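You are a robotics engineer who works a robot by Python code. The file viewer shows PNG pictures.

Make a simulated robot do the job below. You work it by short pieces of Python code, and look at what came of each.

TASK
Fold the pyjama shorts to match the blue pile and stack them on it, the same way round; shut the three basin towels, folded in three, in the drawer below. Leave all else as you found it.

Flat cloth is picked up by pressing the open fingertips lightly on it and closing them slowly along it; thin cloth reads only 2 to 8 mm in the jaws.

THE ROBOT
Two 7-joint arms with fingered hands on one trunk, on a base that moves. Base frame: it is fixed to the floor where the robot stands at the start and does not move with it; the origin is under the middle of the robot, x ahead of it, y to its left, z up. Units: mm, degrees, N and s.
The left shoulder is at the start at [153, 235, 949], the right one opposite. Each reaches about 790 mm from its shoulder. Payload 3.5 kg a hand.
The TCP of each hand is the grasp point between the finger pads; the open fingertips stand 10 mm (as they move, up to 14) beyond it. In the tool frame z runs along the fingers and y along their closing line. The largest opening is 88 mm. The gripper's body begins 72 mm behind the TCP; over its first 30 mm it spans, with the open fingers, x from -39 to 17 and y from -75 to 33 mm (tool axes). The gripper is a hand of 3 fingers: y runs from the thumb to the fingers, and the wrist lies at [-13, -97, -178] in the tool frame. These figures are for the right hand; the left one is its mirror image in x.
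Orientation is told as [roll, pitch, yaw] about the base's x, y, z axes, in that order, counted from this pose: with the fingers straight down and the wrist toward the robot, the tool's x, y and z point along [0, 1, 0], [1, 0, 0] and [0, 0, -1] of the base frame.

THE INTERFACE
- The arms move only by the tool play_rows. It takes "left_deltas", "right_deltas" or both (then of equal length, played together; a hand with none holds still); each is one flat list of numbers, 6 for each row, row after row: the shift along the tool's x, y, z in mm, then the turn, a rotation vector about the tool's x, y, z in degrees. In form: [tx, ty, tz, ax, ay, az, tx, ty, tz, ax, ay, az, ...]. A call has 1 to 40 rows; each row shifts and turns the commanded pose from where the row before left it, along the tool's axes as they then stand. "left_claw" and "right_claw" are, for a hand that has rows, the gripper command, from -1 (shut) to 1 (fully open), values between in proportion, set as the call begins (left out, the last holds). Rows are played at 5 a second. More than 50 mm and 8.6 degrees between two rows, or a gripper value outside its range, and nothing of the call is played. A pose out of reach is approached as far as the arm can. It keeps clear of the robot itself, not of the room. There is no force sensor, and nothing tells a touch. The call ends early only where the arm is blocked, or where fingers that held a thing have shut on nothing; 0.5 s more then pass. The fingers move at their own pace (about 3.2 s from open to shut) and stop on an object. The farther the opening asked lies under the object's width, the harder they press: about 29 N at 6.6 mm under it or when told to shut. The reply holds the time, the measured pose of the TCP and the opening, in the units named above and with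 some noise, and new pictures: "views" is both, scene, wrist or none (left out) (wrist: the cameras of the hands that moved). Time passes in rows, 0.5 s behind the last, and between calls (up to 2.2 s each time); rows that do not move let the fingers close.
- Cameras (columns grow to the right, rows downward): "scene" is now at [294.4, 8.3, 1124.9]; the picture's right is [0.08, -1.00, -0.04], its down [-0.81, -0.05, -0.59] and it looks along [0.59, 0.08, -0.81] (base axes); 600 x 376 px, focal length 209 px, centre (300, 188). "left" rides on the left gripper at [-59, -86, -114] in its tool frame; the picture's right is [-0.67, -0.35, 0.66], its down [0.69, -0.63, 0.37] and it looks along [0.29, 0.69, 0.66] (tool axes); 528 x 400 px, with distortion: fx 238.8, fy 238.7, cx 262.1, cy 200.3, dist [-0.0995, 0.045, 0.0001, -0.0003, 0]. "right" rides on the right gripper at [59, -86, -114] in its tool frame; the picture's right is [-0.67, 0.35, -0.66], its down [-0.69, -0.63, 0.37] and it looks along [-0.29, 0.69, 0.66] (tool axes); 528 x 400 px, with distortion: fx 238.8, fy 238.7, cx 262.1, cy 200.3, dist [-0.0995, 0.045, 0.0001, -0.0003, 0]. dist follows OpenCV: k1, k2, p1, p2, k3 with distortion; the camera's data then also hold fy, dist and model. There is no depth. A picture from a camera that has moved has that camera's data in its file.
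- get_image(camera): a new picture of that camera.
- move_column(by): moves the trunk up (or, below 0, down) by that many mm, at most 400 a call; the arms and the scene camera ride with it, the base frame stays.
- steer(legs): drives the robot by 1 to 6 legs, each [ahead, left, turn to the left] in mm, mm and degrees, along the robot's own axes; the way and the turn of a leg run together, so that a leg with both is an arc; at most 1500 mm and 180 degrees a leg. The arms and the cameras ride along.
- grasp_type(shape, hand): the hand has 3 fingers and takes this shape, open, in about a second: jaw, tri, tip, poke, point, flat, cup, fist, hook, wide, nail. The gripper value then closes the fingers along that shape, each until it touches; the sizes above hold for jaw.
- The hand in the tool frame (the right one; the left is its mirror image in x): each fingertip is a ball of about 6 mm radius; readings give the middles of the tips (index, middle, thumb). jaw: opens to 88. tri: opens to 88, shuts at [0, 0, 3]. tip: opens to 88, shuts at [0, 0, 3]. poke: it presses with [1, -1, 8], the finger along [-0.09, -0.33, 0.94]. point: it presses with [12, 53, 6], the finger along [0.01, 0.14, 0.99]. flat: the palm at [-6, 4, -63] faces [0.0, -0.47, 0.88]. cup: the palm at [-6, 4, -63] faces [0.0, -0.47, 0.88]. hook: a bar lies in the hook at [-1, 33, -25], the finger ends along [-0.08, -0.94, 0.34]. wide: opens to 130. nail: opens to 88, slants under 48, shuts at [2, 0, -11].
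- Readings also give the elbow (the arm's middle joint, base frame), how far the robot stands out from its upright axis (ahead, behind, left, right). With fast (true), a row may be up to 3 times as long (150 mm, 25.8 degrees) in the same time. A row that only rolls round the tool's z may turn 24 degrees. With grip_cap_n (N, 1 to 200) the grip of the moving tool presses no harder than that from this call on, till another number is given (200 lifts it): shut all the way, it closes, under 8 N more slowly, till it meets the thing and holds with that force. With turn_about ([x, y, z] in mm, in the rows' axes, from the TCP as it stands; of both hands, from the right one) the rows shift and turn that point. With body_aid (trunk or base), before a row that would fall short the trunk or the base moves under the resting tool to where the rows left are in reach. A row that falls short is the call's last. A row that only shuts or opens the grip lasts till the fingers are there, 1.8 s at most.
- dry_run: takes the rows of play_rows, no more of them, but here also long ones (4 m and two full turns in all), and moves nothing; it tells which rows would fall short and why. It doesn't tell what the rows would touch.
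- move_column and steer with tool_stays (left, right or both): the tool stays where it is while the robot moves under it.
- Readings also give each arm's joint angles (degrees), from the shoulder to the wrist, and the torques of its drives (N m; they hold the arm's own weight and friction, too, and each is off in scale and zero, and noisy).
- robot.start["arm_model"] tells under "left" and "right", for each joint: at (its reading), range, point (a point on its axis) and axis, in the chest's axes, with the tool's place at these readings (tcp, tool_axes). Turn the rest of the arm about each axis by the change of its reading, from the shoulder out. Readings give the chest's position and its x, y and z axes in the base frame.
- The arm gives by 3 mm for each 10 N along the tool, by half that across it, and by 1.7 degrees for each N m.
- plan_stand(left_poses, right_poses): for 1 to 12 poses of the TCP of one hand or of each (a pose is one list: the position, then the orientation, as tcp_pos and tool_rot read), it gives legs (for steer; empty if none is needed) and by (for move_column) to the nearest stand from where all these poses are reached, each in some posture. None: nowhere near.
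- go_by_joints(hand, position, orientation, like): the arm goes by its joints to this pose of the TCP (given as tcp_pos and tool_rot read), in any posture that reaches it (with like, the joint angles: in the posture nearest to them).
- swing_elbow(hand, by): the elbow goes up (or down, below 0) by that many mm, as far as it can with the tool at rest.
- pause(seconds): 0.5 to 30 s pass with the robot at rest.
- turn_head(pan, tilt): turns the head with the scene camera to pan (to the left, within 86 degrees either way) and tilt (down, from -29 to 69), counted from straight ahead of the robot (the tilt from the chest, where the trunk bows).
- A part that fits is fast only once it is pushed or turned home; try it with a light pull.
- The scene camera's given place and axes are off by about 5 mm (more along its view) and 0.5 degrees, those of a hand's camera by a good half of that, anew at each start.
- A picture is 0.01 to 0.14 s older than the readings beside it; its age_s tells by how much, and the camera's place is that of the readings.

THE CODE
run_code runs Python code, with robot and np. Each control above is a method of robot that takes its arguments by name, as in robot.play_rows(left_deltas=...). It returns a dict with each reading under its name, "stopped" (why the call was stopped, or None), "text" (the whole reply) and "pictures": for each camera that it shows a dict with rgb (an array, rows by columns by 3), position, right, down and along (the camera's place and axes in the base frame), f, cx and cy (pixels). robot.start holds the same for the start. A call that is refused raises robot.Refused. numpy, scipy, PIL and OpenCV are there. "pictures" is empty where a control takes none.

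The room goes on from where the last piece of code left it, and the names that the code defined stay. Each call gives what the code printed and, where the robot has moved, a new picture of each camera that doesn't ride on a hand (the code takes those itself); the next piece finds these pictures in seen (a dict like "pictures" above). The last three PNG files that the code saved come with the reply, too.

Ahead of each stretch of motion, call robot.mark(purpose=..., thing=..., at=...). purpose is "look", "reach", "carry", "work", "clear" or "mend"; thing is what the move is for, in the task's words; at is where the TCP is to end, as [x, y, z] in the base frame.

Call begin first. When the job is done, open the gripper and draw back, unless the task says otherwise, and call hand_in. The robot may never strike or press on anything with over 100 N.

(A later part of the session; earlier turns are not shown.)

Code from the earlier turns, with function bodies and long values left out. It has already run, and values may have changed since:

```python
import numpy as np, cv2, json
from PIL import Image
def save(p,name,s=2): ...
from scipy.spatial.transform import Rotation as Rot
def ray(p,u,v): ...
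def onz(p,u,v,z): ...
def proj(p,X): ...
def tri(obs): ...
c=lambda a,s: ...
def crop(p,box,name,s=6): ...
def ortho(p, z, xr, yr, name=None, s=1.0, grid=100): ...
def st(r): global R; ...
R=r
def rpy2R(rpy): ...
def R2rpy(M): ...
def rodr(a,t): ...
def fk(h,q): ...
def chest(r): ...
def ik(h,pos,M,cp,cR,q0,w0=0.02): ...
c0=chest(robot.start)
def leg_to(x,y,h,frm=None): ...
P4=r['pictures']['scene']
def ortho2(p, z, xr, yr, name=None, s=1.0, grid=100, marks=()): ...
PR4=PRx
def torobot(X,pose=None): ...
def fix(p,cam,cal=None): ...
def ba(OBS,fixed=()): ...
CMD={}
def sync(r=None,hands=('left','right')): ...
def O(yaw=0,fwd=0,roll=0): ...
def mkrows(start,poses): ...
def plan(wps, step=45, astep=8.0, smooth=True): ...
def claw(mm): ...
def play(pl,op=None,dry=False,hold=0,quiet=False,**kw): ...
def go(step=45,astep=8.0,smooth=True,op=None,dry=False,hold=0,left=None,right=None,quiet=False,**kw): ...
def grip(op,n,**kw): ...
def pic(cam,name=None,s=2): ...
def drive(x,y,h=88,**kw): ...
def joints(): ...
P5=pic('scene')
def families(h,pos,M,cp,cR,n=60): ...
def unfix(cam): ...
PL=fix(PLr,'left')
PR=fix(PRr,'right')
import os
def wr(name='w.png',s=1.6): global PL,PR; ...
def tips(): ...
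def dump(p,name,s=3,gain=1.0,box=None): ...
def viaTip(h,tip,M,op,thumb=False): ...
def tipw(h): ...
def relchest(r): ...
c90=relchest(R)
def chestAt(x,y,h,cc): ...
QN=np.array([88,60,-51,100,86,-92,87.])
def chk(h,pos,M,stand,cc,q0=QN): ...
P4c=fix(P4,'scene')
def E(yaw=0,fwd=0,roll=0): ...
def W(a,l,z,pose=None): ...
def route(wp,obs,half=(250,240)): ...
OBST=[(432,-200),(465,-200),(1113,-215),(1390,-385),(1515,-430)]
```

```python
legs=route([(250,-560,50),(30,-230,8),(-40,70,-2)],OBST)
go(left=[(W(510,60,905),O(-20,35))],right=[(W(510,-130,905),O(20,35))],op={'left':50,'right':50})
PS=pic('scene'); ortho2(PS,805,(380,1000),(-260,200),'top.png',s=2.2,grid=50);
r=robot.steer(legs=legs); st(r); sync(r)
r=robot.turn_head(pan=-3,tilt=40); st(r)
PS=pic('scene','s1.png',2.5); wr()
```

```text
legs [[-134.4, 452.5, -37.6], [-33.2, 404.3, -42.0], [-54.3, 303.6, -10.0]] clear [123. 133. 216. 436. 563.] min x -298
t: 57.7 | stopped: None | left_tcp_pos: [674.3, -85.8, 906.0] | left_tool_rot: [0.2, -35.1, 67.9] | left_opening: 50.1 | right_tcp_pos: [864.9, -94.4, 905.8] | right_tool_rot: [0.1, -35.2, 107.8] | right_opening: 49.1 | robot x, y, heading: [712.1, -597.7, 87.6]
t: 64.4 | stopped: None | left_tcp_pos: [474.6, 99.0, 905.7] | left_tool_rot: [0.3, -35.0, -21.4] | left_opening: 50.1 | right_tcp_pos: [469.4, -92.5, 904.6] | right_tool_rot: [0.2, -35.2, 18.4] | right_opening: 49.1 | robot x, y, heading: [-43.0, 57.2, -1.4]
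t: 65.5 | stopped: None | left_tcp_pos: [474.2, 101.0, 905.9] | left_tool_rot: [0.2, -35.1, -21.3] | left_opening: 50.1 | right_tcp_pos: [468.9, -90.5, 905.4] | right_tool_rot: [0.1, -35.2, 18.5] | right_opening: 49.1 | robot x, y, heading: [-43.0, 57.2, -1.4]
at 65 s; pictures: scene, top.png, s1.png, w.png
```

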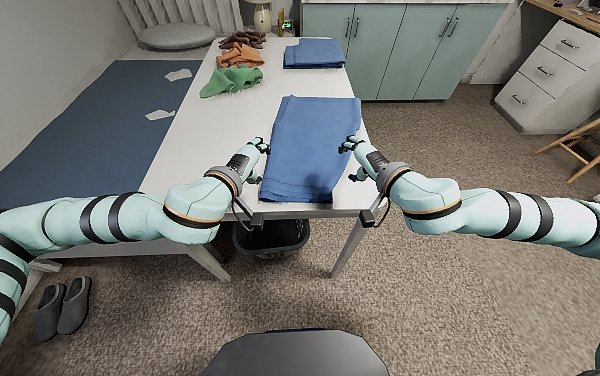

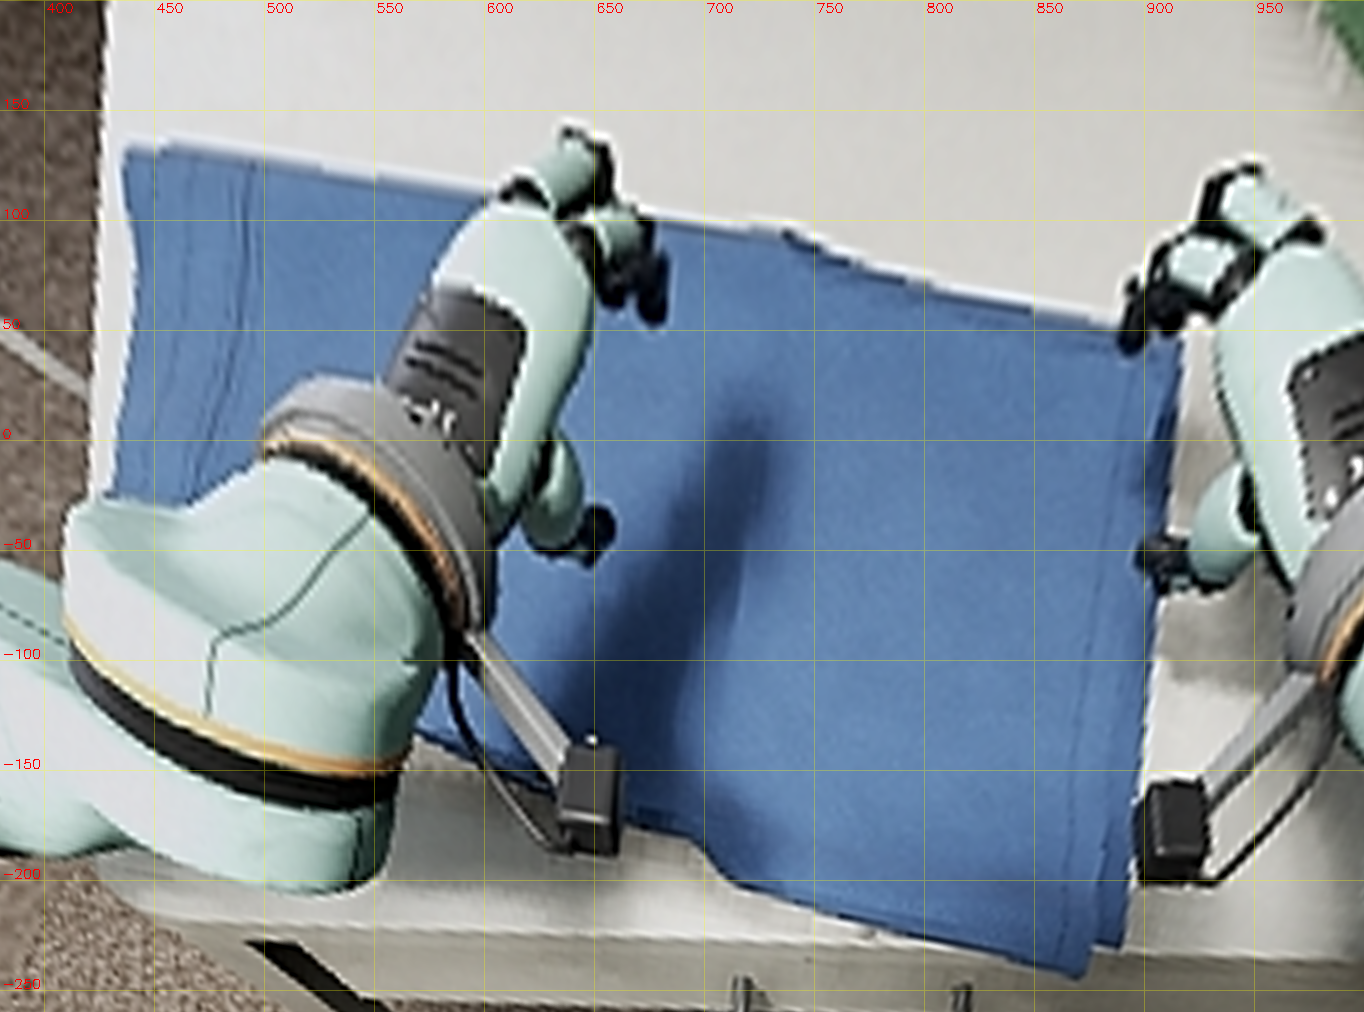

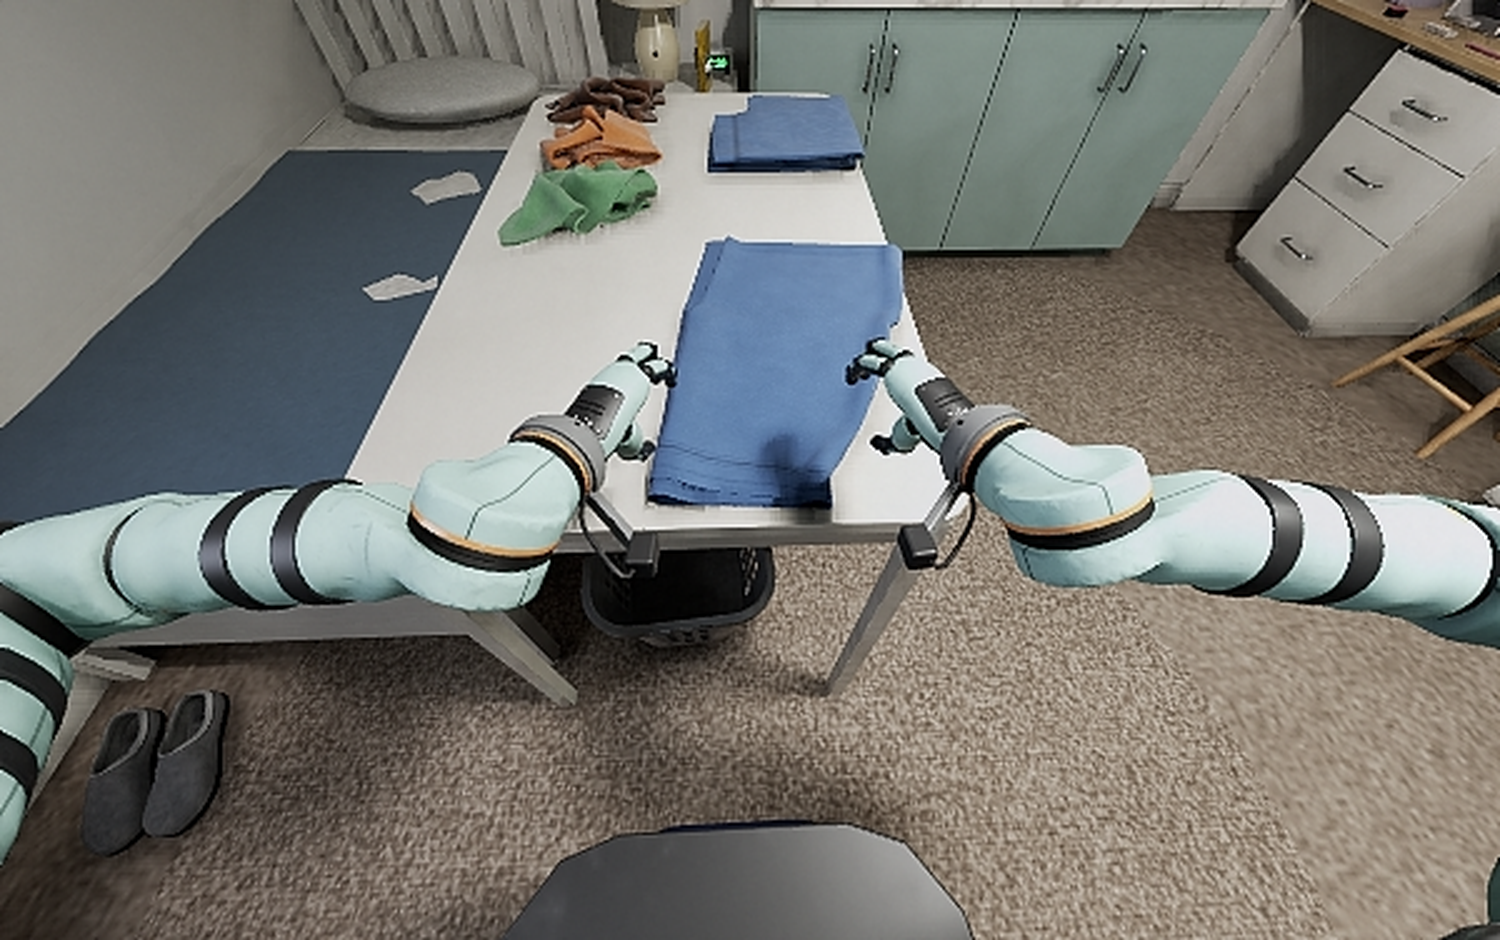

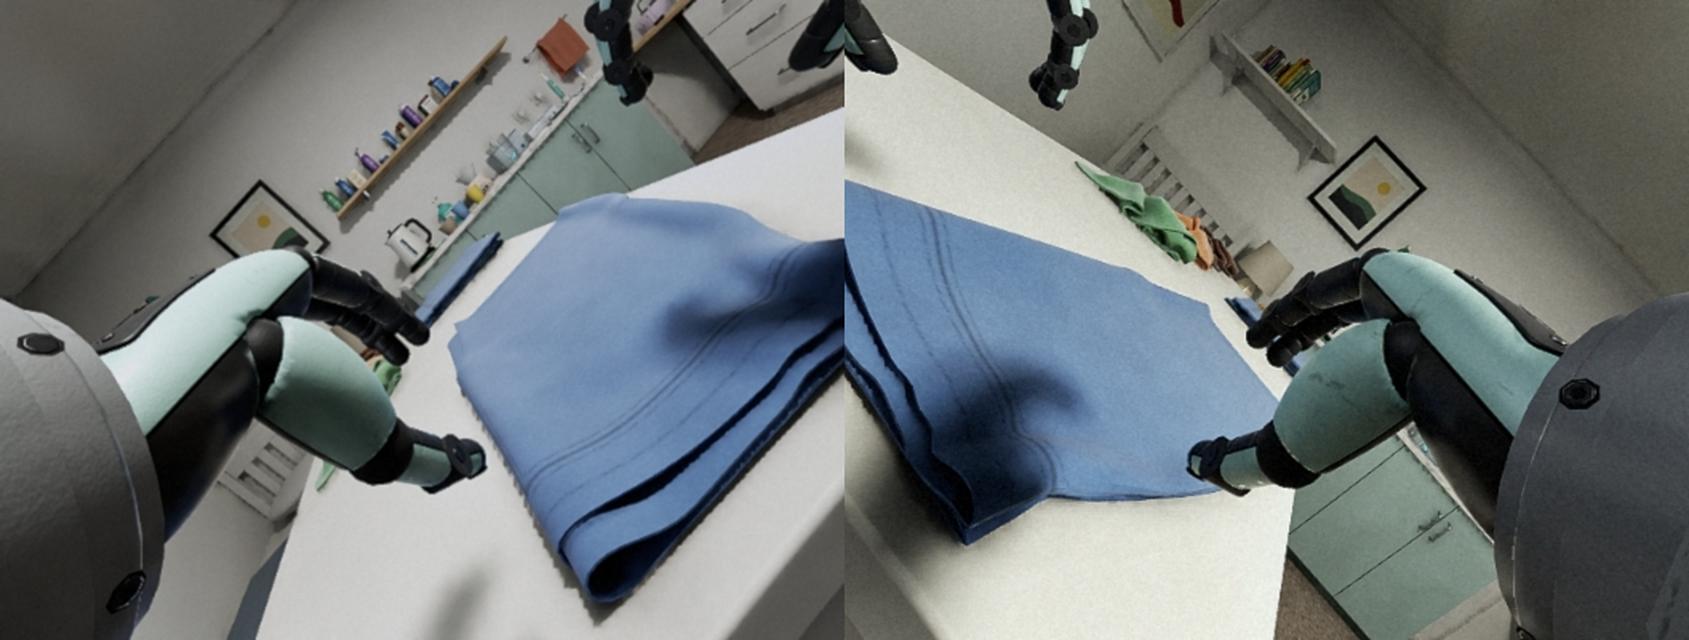

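```python
dump(PL,'left.png',5,1.5,(280,110,528,400)); dump(PR,'right.png',5,1.7,(0,90,290,380)); dump(PS,'crop.png',8,1.3,(240,85,390,225))
```

```text
at 65 s; pictures: left.png, right.png, crop.png
```

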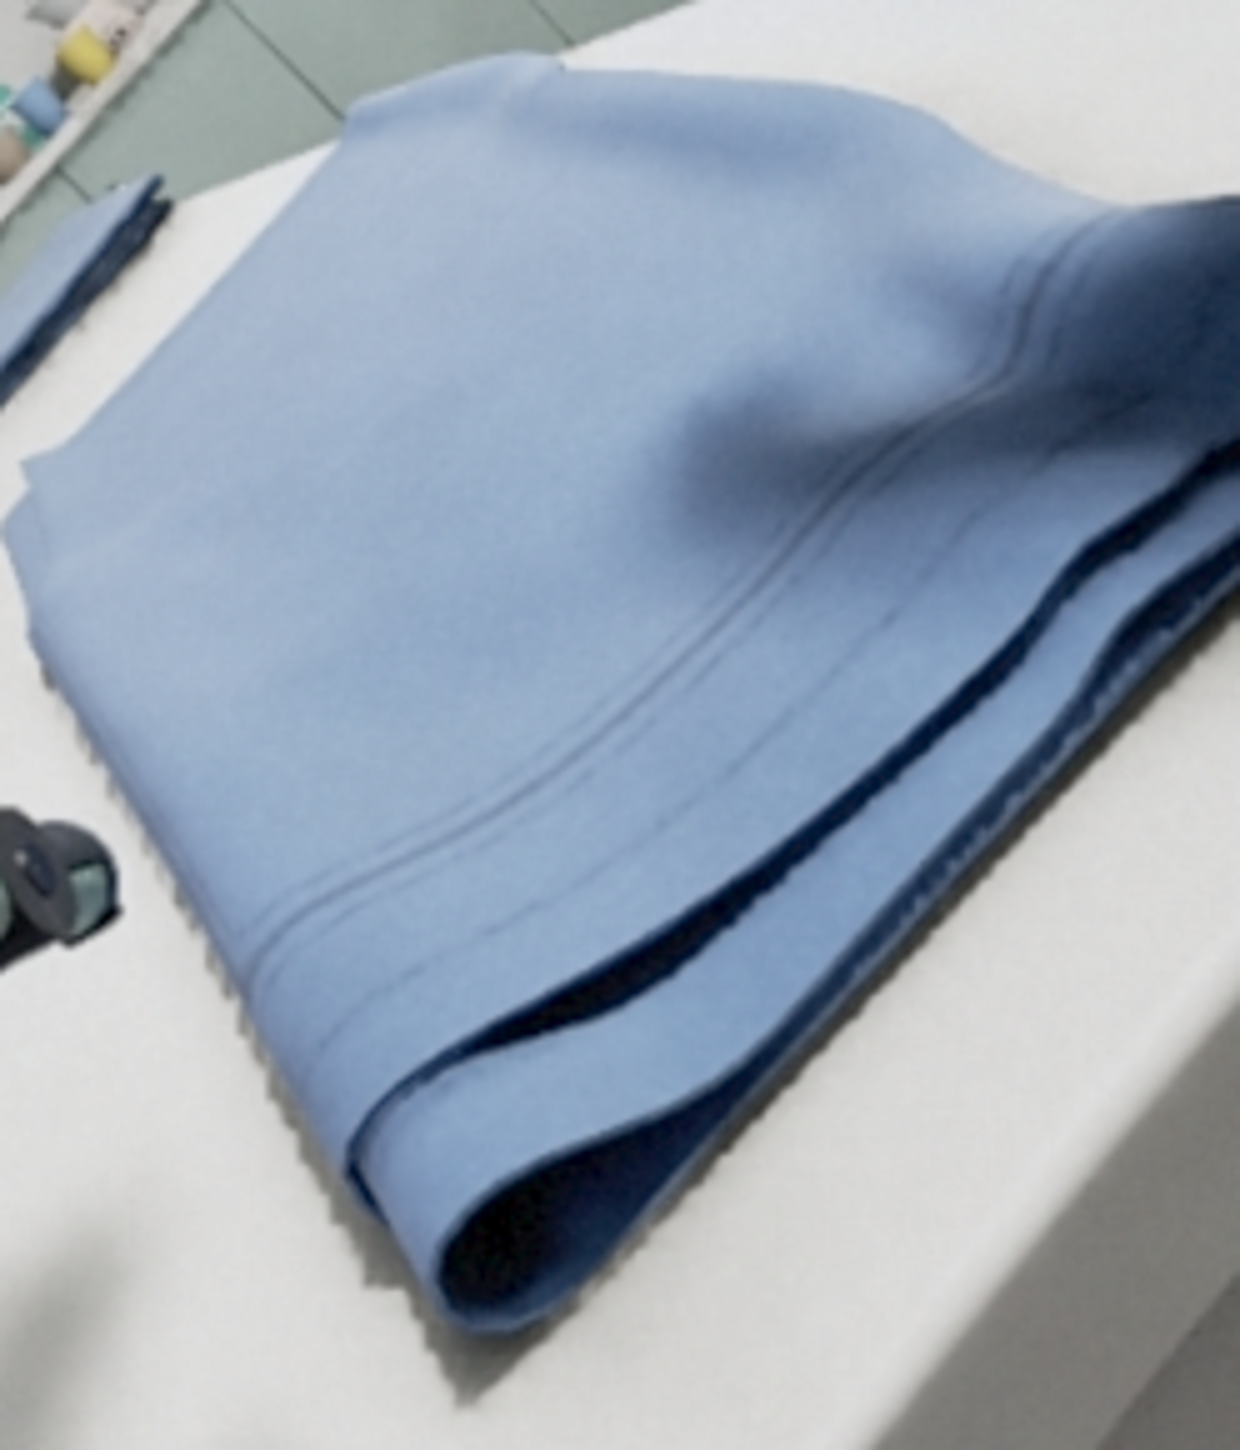

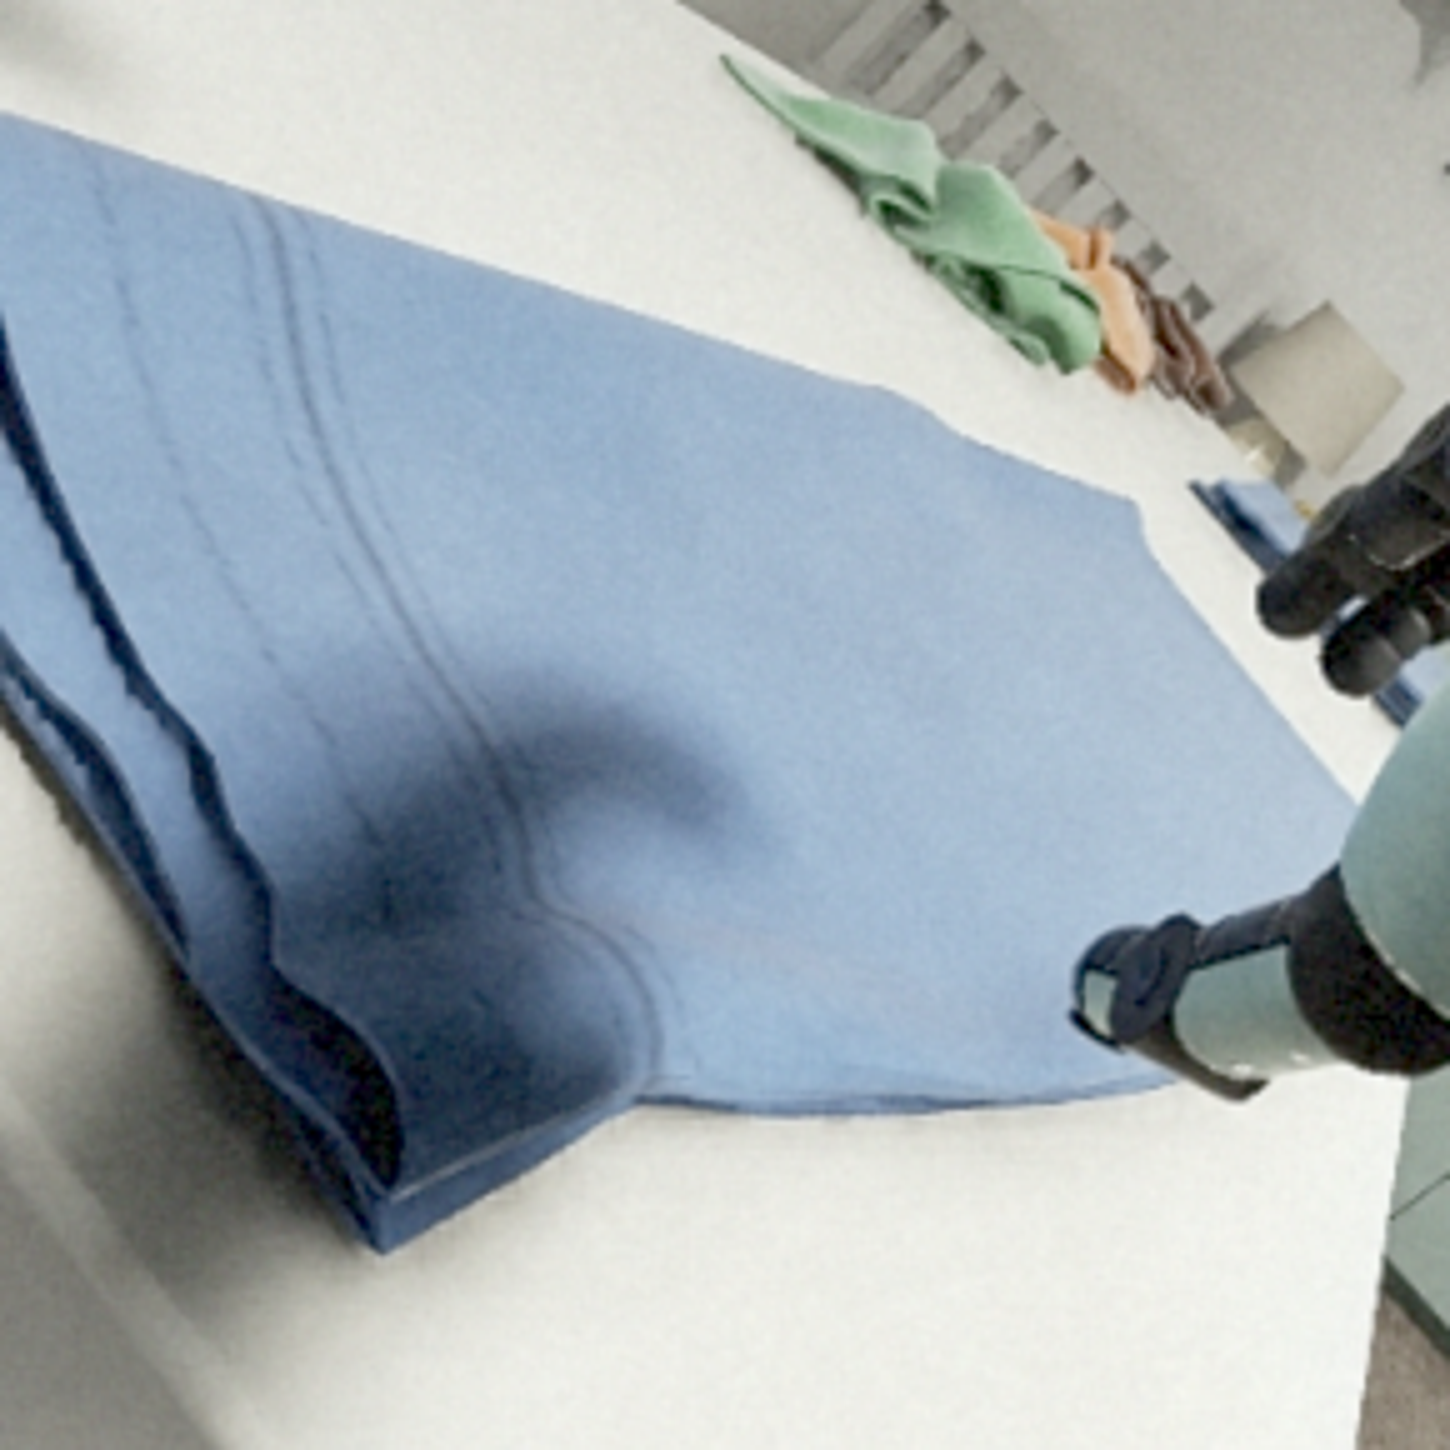

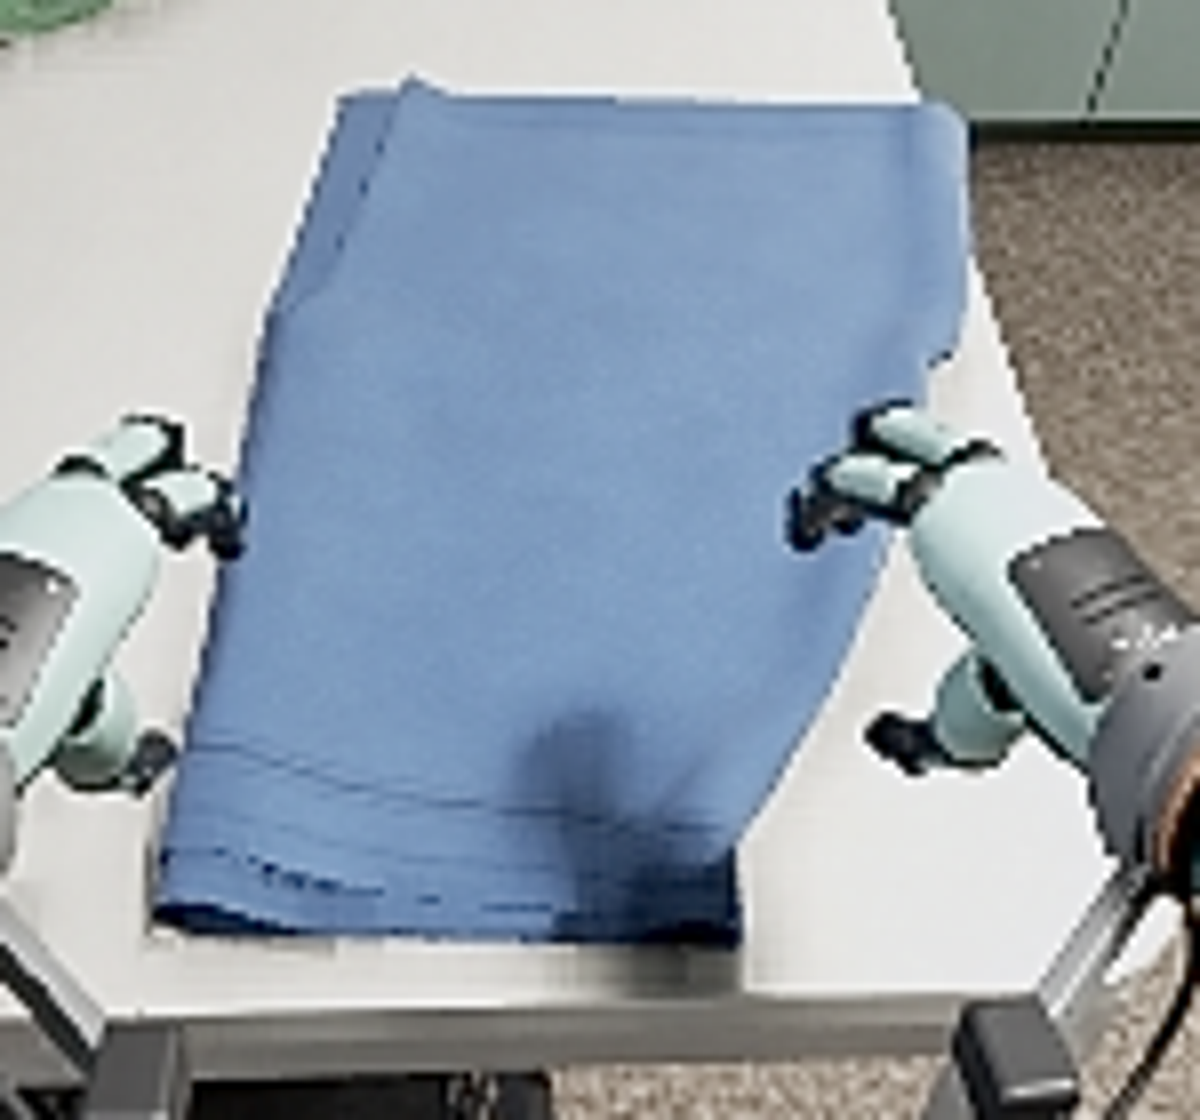

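```python
fl=lambda u,v:(PL,c(u,5)+280,c(v,5)+110); fr=lambda u,v:(PR,c(u,5),c(v,5)+90); fs=lambda u,v:(PS,c(u,8)+240,c(v,8)+85)
print('loop left',tri([fl(440,1290),fs(155,915)]),'outer',tri([fl(352,1165),fs(162,850)]))
print('right low',tri([fr(385,1250),fs(740,945)]),'right top',tri([fr(392,1197),fs(740,918)]))
for z in (792,796,800):
    print(z,[onz(*a,z).round(1).tolist() for a in (fl(870,1440),fl(1235,965),fr(215,1420),fr(20,1120),fs(150,1012),fs(960,992))])
    print('  long',[onz(*a,z).round(1).tolist() for a in (fr(1365,1420),fr(1408,1085),fs(890,5),fs(1040,450))])
PS2=PS
ortho2(PS,805,(380,1000),(-260,200),'top.png',s=2.2,grid=50);
```

```text
loop left (array([437.4, 118.1, 825.2]), [0.7, 0.7]) outer (array([466.4, 118. , 817.9]), [0.8, 0.8])
right low (array([431.9, -63.4, 798.2]), [1.0, 1.0]) right top (array([431.5, -60.9, 809.3]), [2.3, 2.3])
792 [[420.6, 98.0, 792.0], [419.7, 34.3, 792.0], [417.2, -66.9, 792.0], [420.4, -28.9, 792.0], [422.9, 124.7, 792.0], [412.4, -131.5, 792.0]]
  long [[568.3, -226.9, 792.0], [728.0, -231.0, 792.0], [1001.6, -238.2, 792.0], [659.6, -225.1, 792.0]]
796 [[418.2, 97.9, 796.0], [417.2, 35.9, 796.0], [414.7, -67.2, 796.0], [417.9, -30.2, 796.0], [420.6, 124.1, 796.0], [410.2, -130.0, 796.0]]
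  long [[562.1, -223.1, 796.0], [717.7, -227.2, 796.0], [994.4, -235.8, 796.0], [655.3, -222.8, 796.0]]
800 [[415.7, 97.8, 800.0], [414.8, 37.4, 800.0], [412.3, -67.5, 800.0], [415.4, -31.4, 800.0], [418.4, 123.4, 800.0], [408.0, -128.5, 800.0]]
  long [[555.8, -219.3, 800.0], [707.4, -223.3, 800.0], [987.1, -233.3, 800.0], [651.0, -220.5, 800.0]]
at 65 s; pictures: top.png
```

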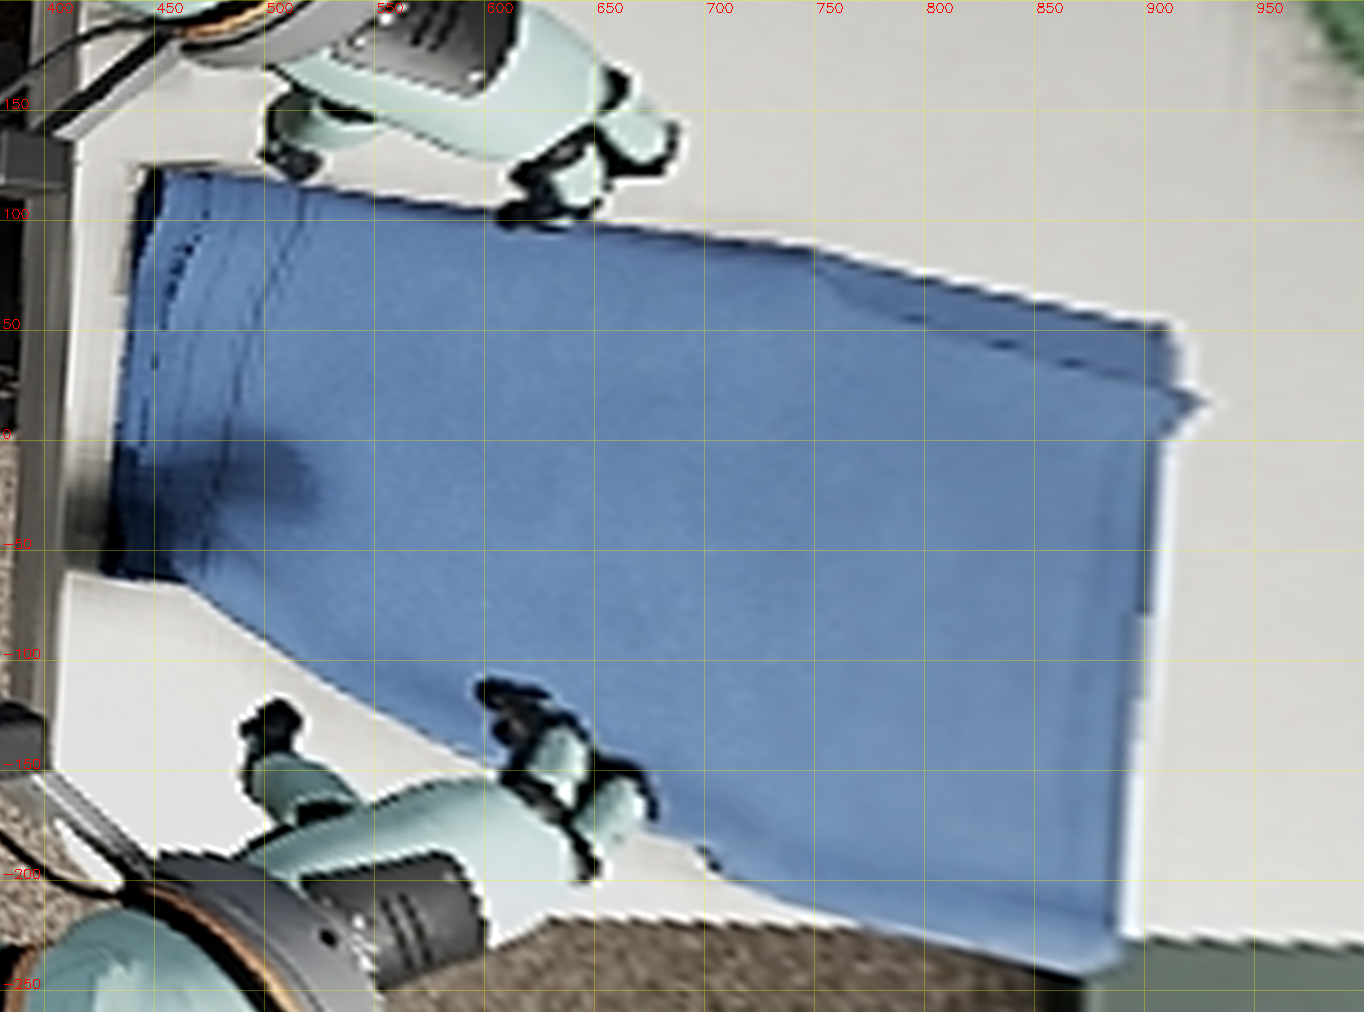

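```python
ML=E(-17,42); MR=E(17,42)
robot.mark(purpose='reach',thing='waistband of the pyjama shorts',at=[450,30,790])
wl=[([440,105,890],E(-19,38)),viaTip('left',[474,92,850],ML,88),viaTip('left',[474,92,812],ML,88)]
wr_=[([435,-65,890],E(19,38)),viaTip('right',[465,-42,850],MR,88),viaTip('right',[465,-42,812],MR,88)]
go(left=wl+[viaTip('left',[424,96,810],ML,88)],right=wr_+[viaTip('right',[416,-38,810],MR,88)],dry=True)
```

```text
DRY 5 every row is in reach
left fingertips at the last pose, as now bent (base frame): [[409.0, 96.0, 797.0], [413.0, 109.0, 797.0], [367.0, 117.0, 756.0]]
right fingertips at the last pose, as now bent (base frame): [[400.0, -32.0, 797.0], [404.0, -46.0, 798.0], [357.0, -48.0, 756.0]]
at 65 s; pictures: scene
```

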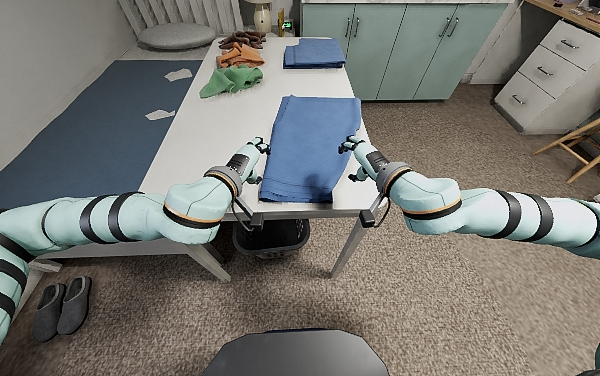

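```python
go(left=wl,right=wr_,step=[30,20,7],op={'left':88,'right':88},hold=1)
print(tipw('left'),tipw('right'),CMD['left'][0],CMD['right'][0]); tips(); wr()
```

```text
t: 68.2 | stopped: None | left_tcp_pos: [436.4, 106.4, 781.4] | left_tool_rot: [0.0, -42.0, -20.9] | left_opening: 83.2 | right_tcp_pos: [425.7, -46.9, 782.0] | right_tool_rot: [0.1, -41.9, 13.0] | right_opening: 83.4 | robot x, y, heading: [-43.0, 57.2, -1.4]
[[469.3  87.6 813.1]
 [477.1 100.6 813.7]
 [402.1 119.4 746.9]] [[461.8 -33.4 814.9]
 [465.9 -47.1 813.3]
 [388.9 -55.1 747.8]] [436.72 104.17 780.77] [426.39 -48.86 780.77]
tips [[-5.8, 49.0, 1.5], [9.1, 51.4, 2.8], [-0.1, -50.4, 1.1]] [[5.0, 50.4, 1.0], [-9.2, 50.0, 2.8], [0.3, -50.9, 0.3]]
at 68 s; pictures: scene, w.png
```

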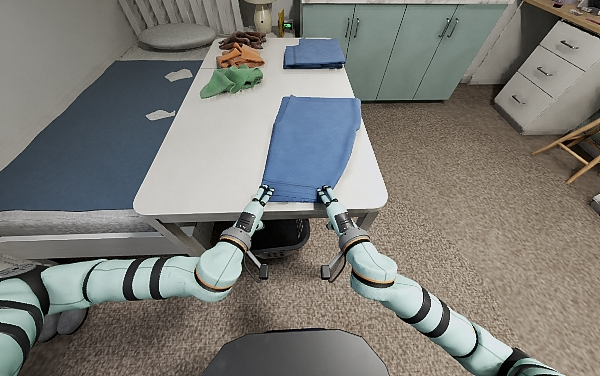

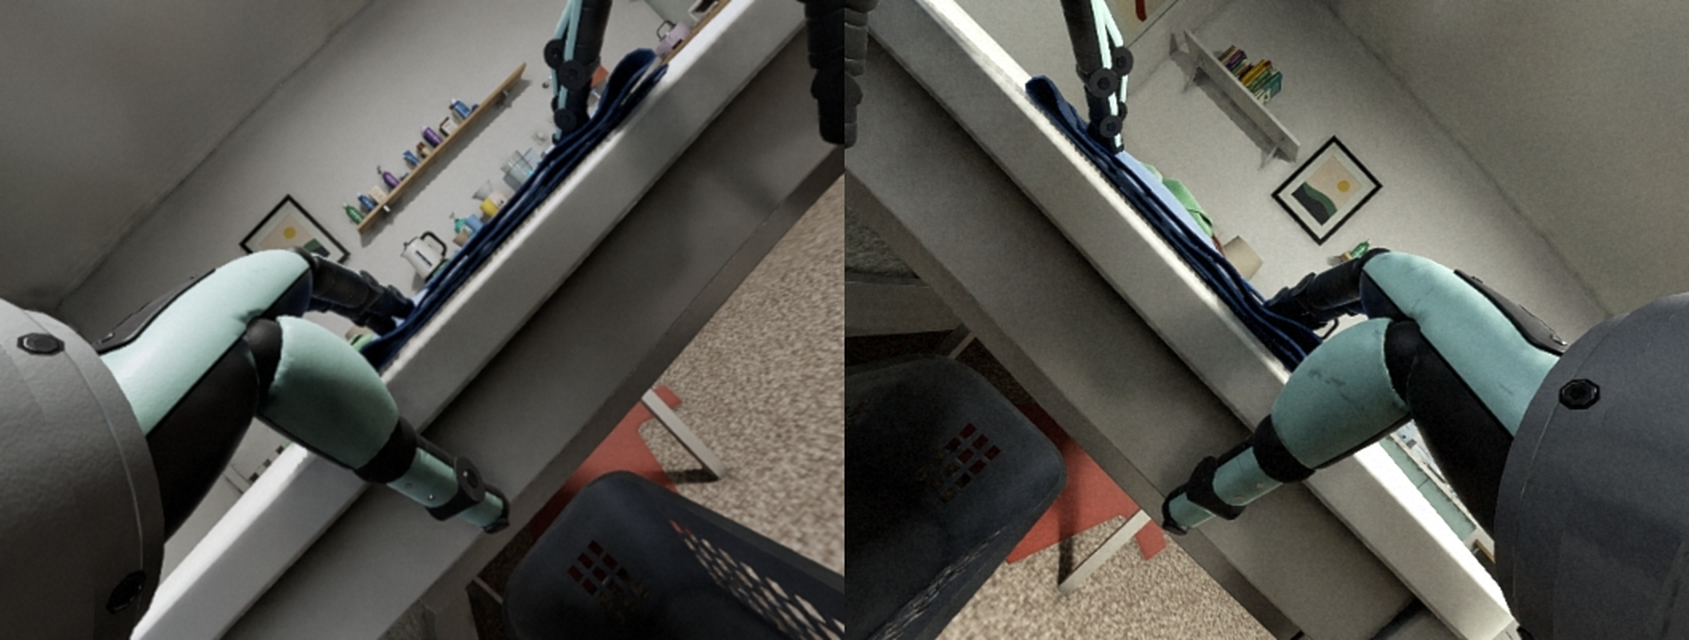

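```python
def orthoX(p,x,yr,zr,s=5):
    Wd=int((yr[1]-yr[0])*s); H=int((zr[1]-zr[0])*s)
    Y=yr[1]-(np.arange(Wd)+.5)/s; Z=zr[1]-(np.arange(H)+.5)/s
    G=np.stack(np.broadcast_arrays(np.full((1,1),x,float)+0.035*(Y[None,:]-35),Y[None,:],Z[:,None]),-1)
    uv=proj(p,G).astype(np.float32); a=(np.clip(np.asarray(p['rgb'])/255.,0,1)**(1/1.6)*255).astype(np.uint8)
    im=cv2.remap(a,uv[...,0],uv[...,1],cv2.INTER_CUBIC)
    for z in range(zr[0],zr[1],10):
        r=int((zr[1]-z)*s); cv2.line(im,(0,r),(25,r),(255,0,0),1); cv2.line(im,(Wd//2,r),(Wd//2+15,r),(255,0,0),1); cv2.putText(im,str(z),(27,r+4),0,.45,(255,0,0),1)
    return im
Image.fromarray(np.vstack([orthoX(PL,416,(-100,160),(760,840)),orthoX(PR,416,(-100,160),(760,840))])).save('crop.png')
```

```text
at 68 s; pictures: crop.png
```

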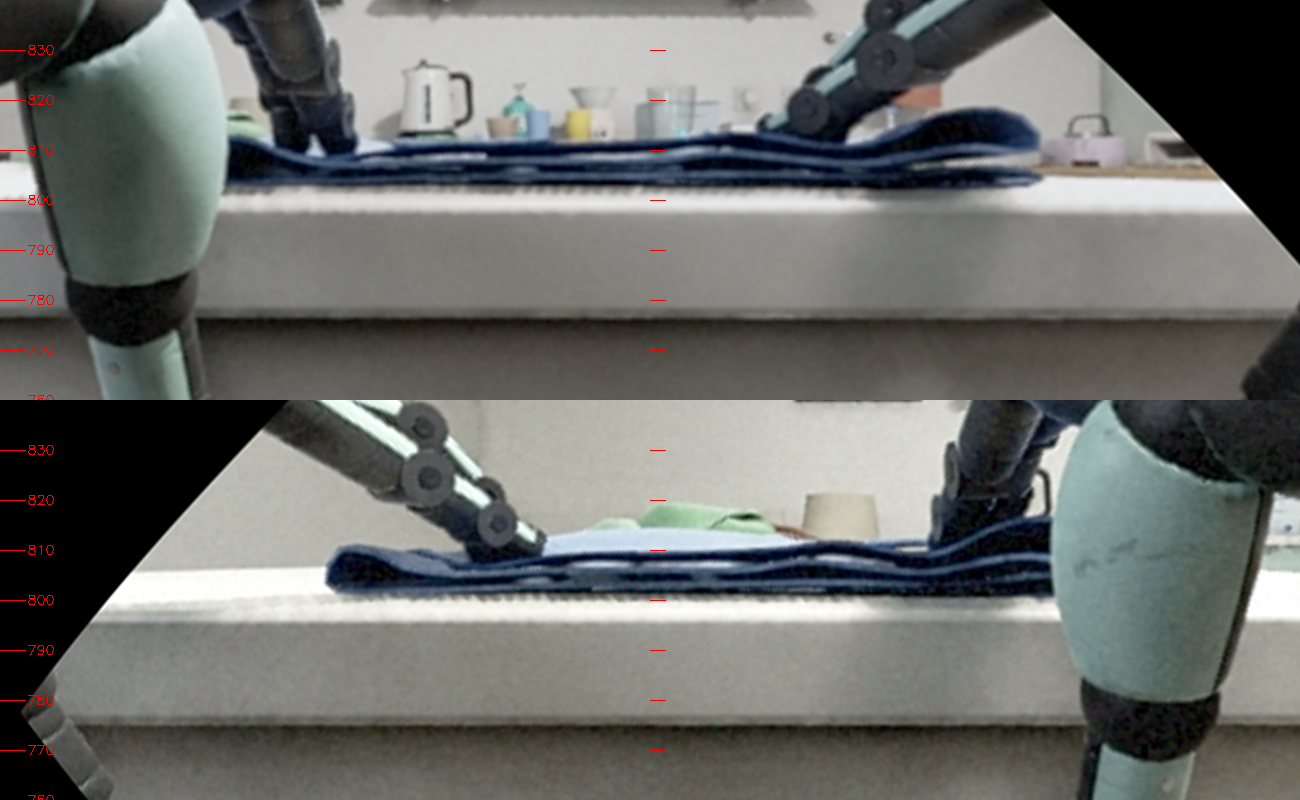

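```python
ZT=799.
robot.mark(purpose='work',thing='slide the waistband over the table edge to get the thumbs under it',at=[385,30,779])
L0=CMD['left'][0]+[0,0,-2]; R0_=CMD['right'][0]+[0,0,-2]; dv=np.array([-1,0.06,0])
go(left=[(L0,None),(L0+46*dv,None)],right=[(R0_,None),(R0_+44*dv,None)],step=[2,7],smooth=False)
print(tipw('left'),tipw('right')); tips(); wr()
PS=pic('scene'); ortho2(PS,805,(330,950),(-260,200),'top.png',s=2.2,grid=50);
```

```text
t: 70.2 | stopped: None | left_tcp_pos: [390.2, 109.1, 779.8] | left_tool_rot: [0.0, -42.3, -20.8] | left_opening: 81.2 | right_tcp_pos: [382.1, -44.1, 780.0] | right_tool_rot: [0.0, -41.9, 13.0] | right_opening: 87.5 | robot x, y, heading: [-43.0, 57.2, -1.4]
[[425.3  90.6 812. ]
 [429.4 103.4 809.8]
 [356.  122.  745.1]] [[417.6 -30.8 811.7]
 [422.3 -44.3 811.3]
 [345.3 -52.3 745.8]]
tips [[-4.8, 50.8, 2.7], [8.6, 48.8, 3.9], [-0.1, -50.4, 1.1]] [[5.0, 49.1, 1.5], [-9.2, 50.0, 2.8], [0.3, -50.9, 0.3]]
at 71 s; pictures: scene, w.png, top.png
```

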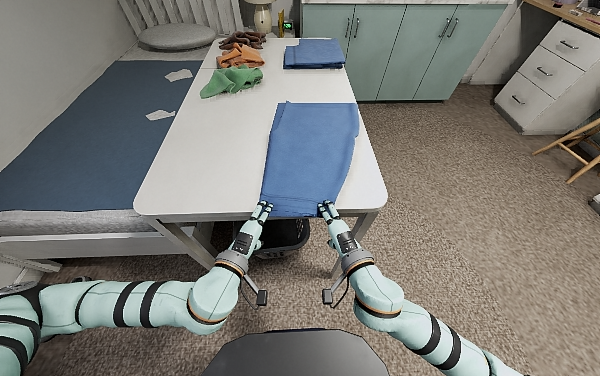

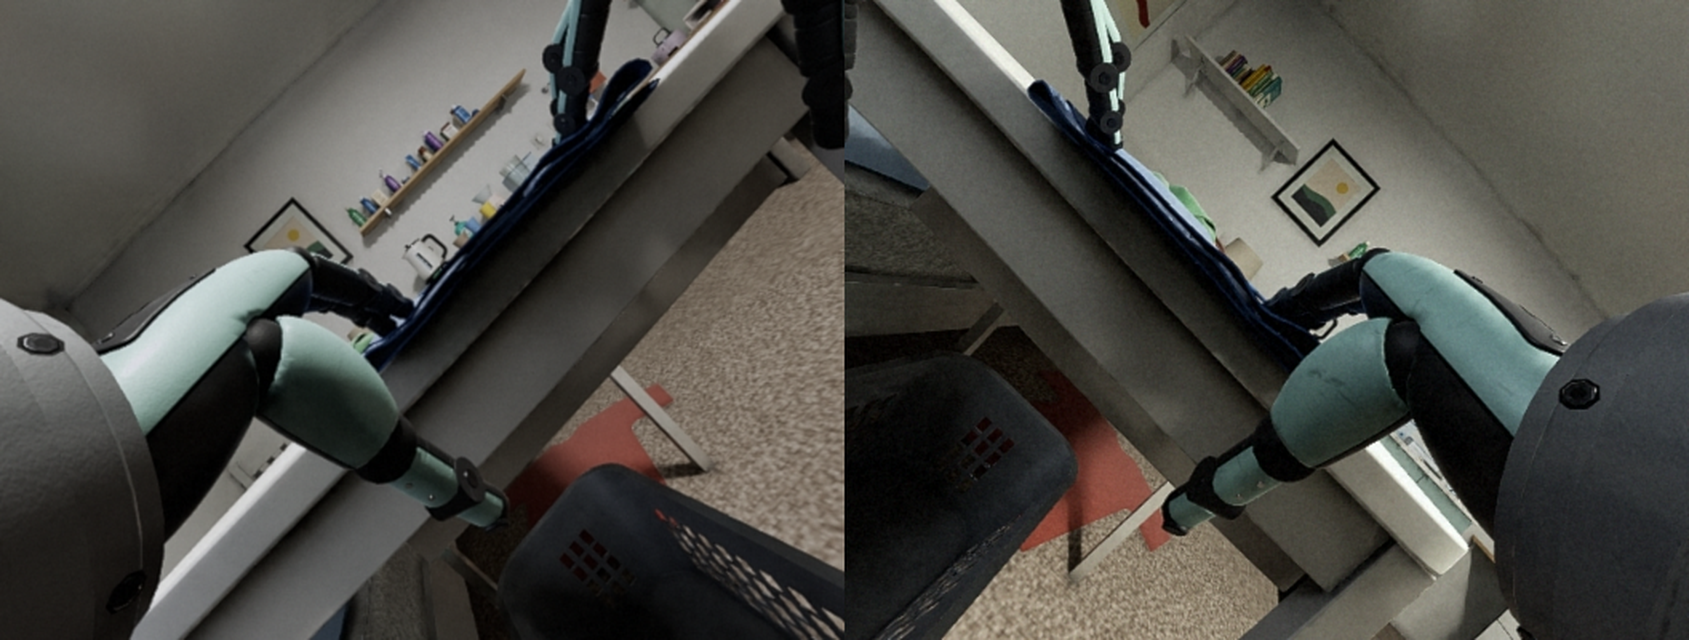

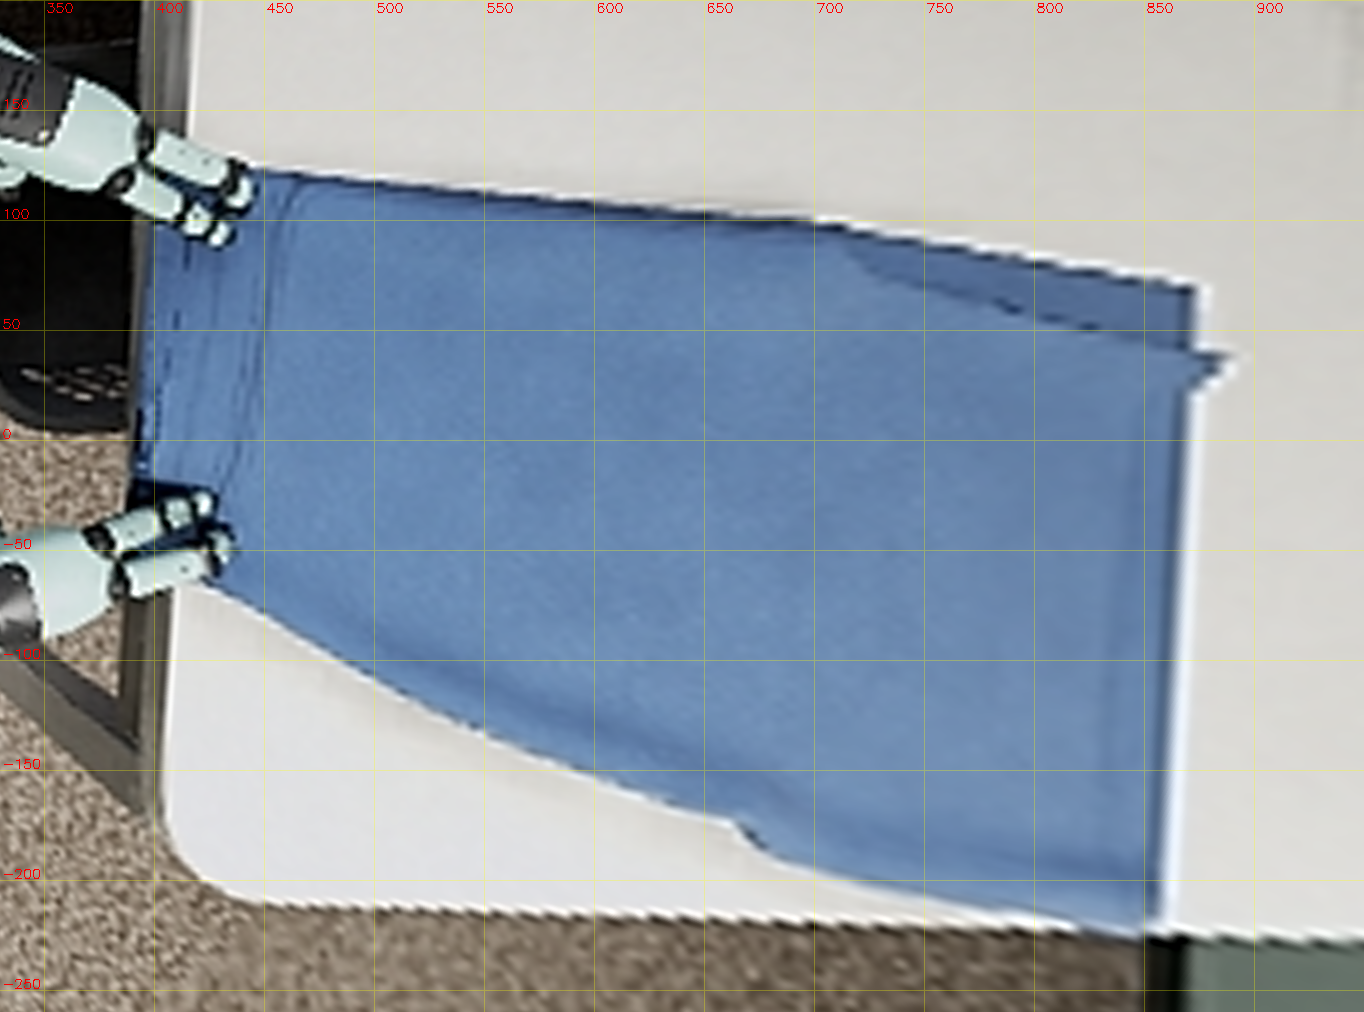

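```python
robot.mark(purpose='reach',thing='waistband of the pyjama shorts',at=[425,30,820])
def closing(h,tip0,tip1,M,op0,n=None,rise=4,thumb=False,op1=0):
    n=n or int(np.ceil((op0-op1)/5.5))+1; out=[]
    for k in range(1,n+1):
        op=max(op1,op0-5.5*(k+0.5)); f=min(1,k/(n-1)); tip=np.array(tip0)*(1-f)+np.array(tip1)*f
        tip[2]=tip0[2]+(tip1[2]-tip0[2])*min(1,0.5*f+0.5*k/rise if k<rise else 0.5*f+0.5)
        out.append(viaTip(h,tip,M,op,thumb))
    return out
tl=CMD['left'][0]+ML@[2,50,3]; tr=CMD['right'][0]+MR@[-2,50,3]; print(tl,tr)
pl={'left':closing('left',tl,[433,94,825],ML,88),'right':closing('right',tr,[424,-39,823],MR,88)}
play(pl,op={'left':0,'right':0},hold=2); print(tipw('left'),tipw('right')); tips(); wr()
```

```text
[428.    94.76 810.  ] [421.   -39.36 810.  ]
t: 75.6 | stopped: None | left_tcp_pos: [426.4, 97.3, 822.9] | left_tool_rot: [-0.1, -42.1, -20.8] | left_opening: 27.0 | right_tcp_pos: [417.3, -35.9, 822.2] | right_tool_rot: [0.1, -41.8, 13.0] | right_opening: 0.0 | robot x, y, heading: [-43.0, 57.2, -1.4]
[[426.3  93.  820.7]
 [460.9  93.9 848.2]
 [418.3 100.2 812. ]] [[420.8 -29.3 821.4]
 [424.  -43.  821.8]
 [411.4 -37.9 812.4]]
tips [[-4.1, -0.4, 2.6], [9.1, 41.8, 3.6], [-0.2, -13.7, 2.3]] [[5.6, 3.1, 3.8], [-8.4, 3.4, 3.6], [-0.6, -11.1, 3.2]]
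at 76 s; pictures: scene, w.png
```

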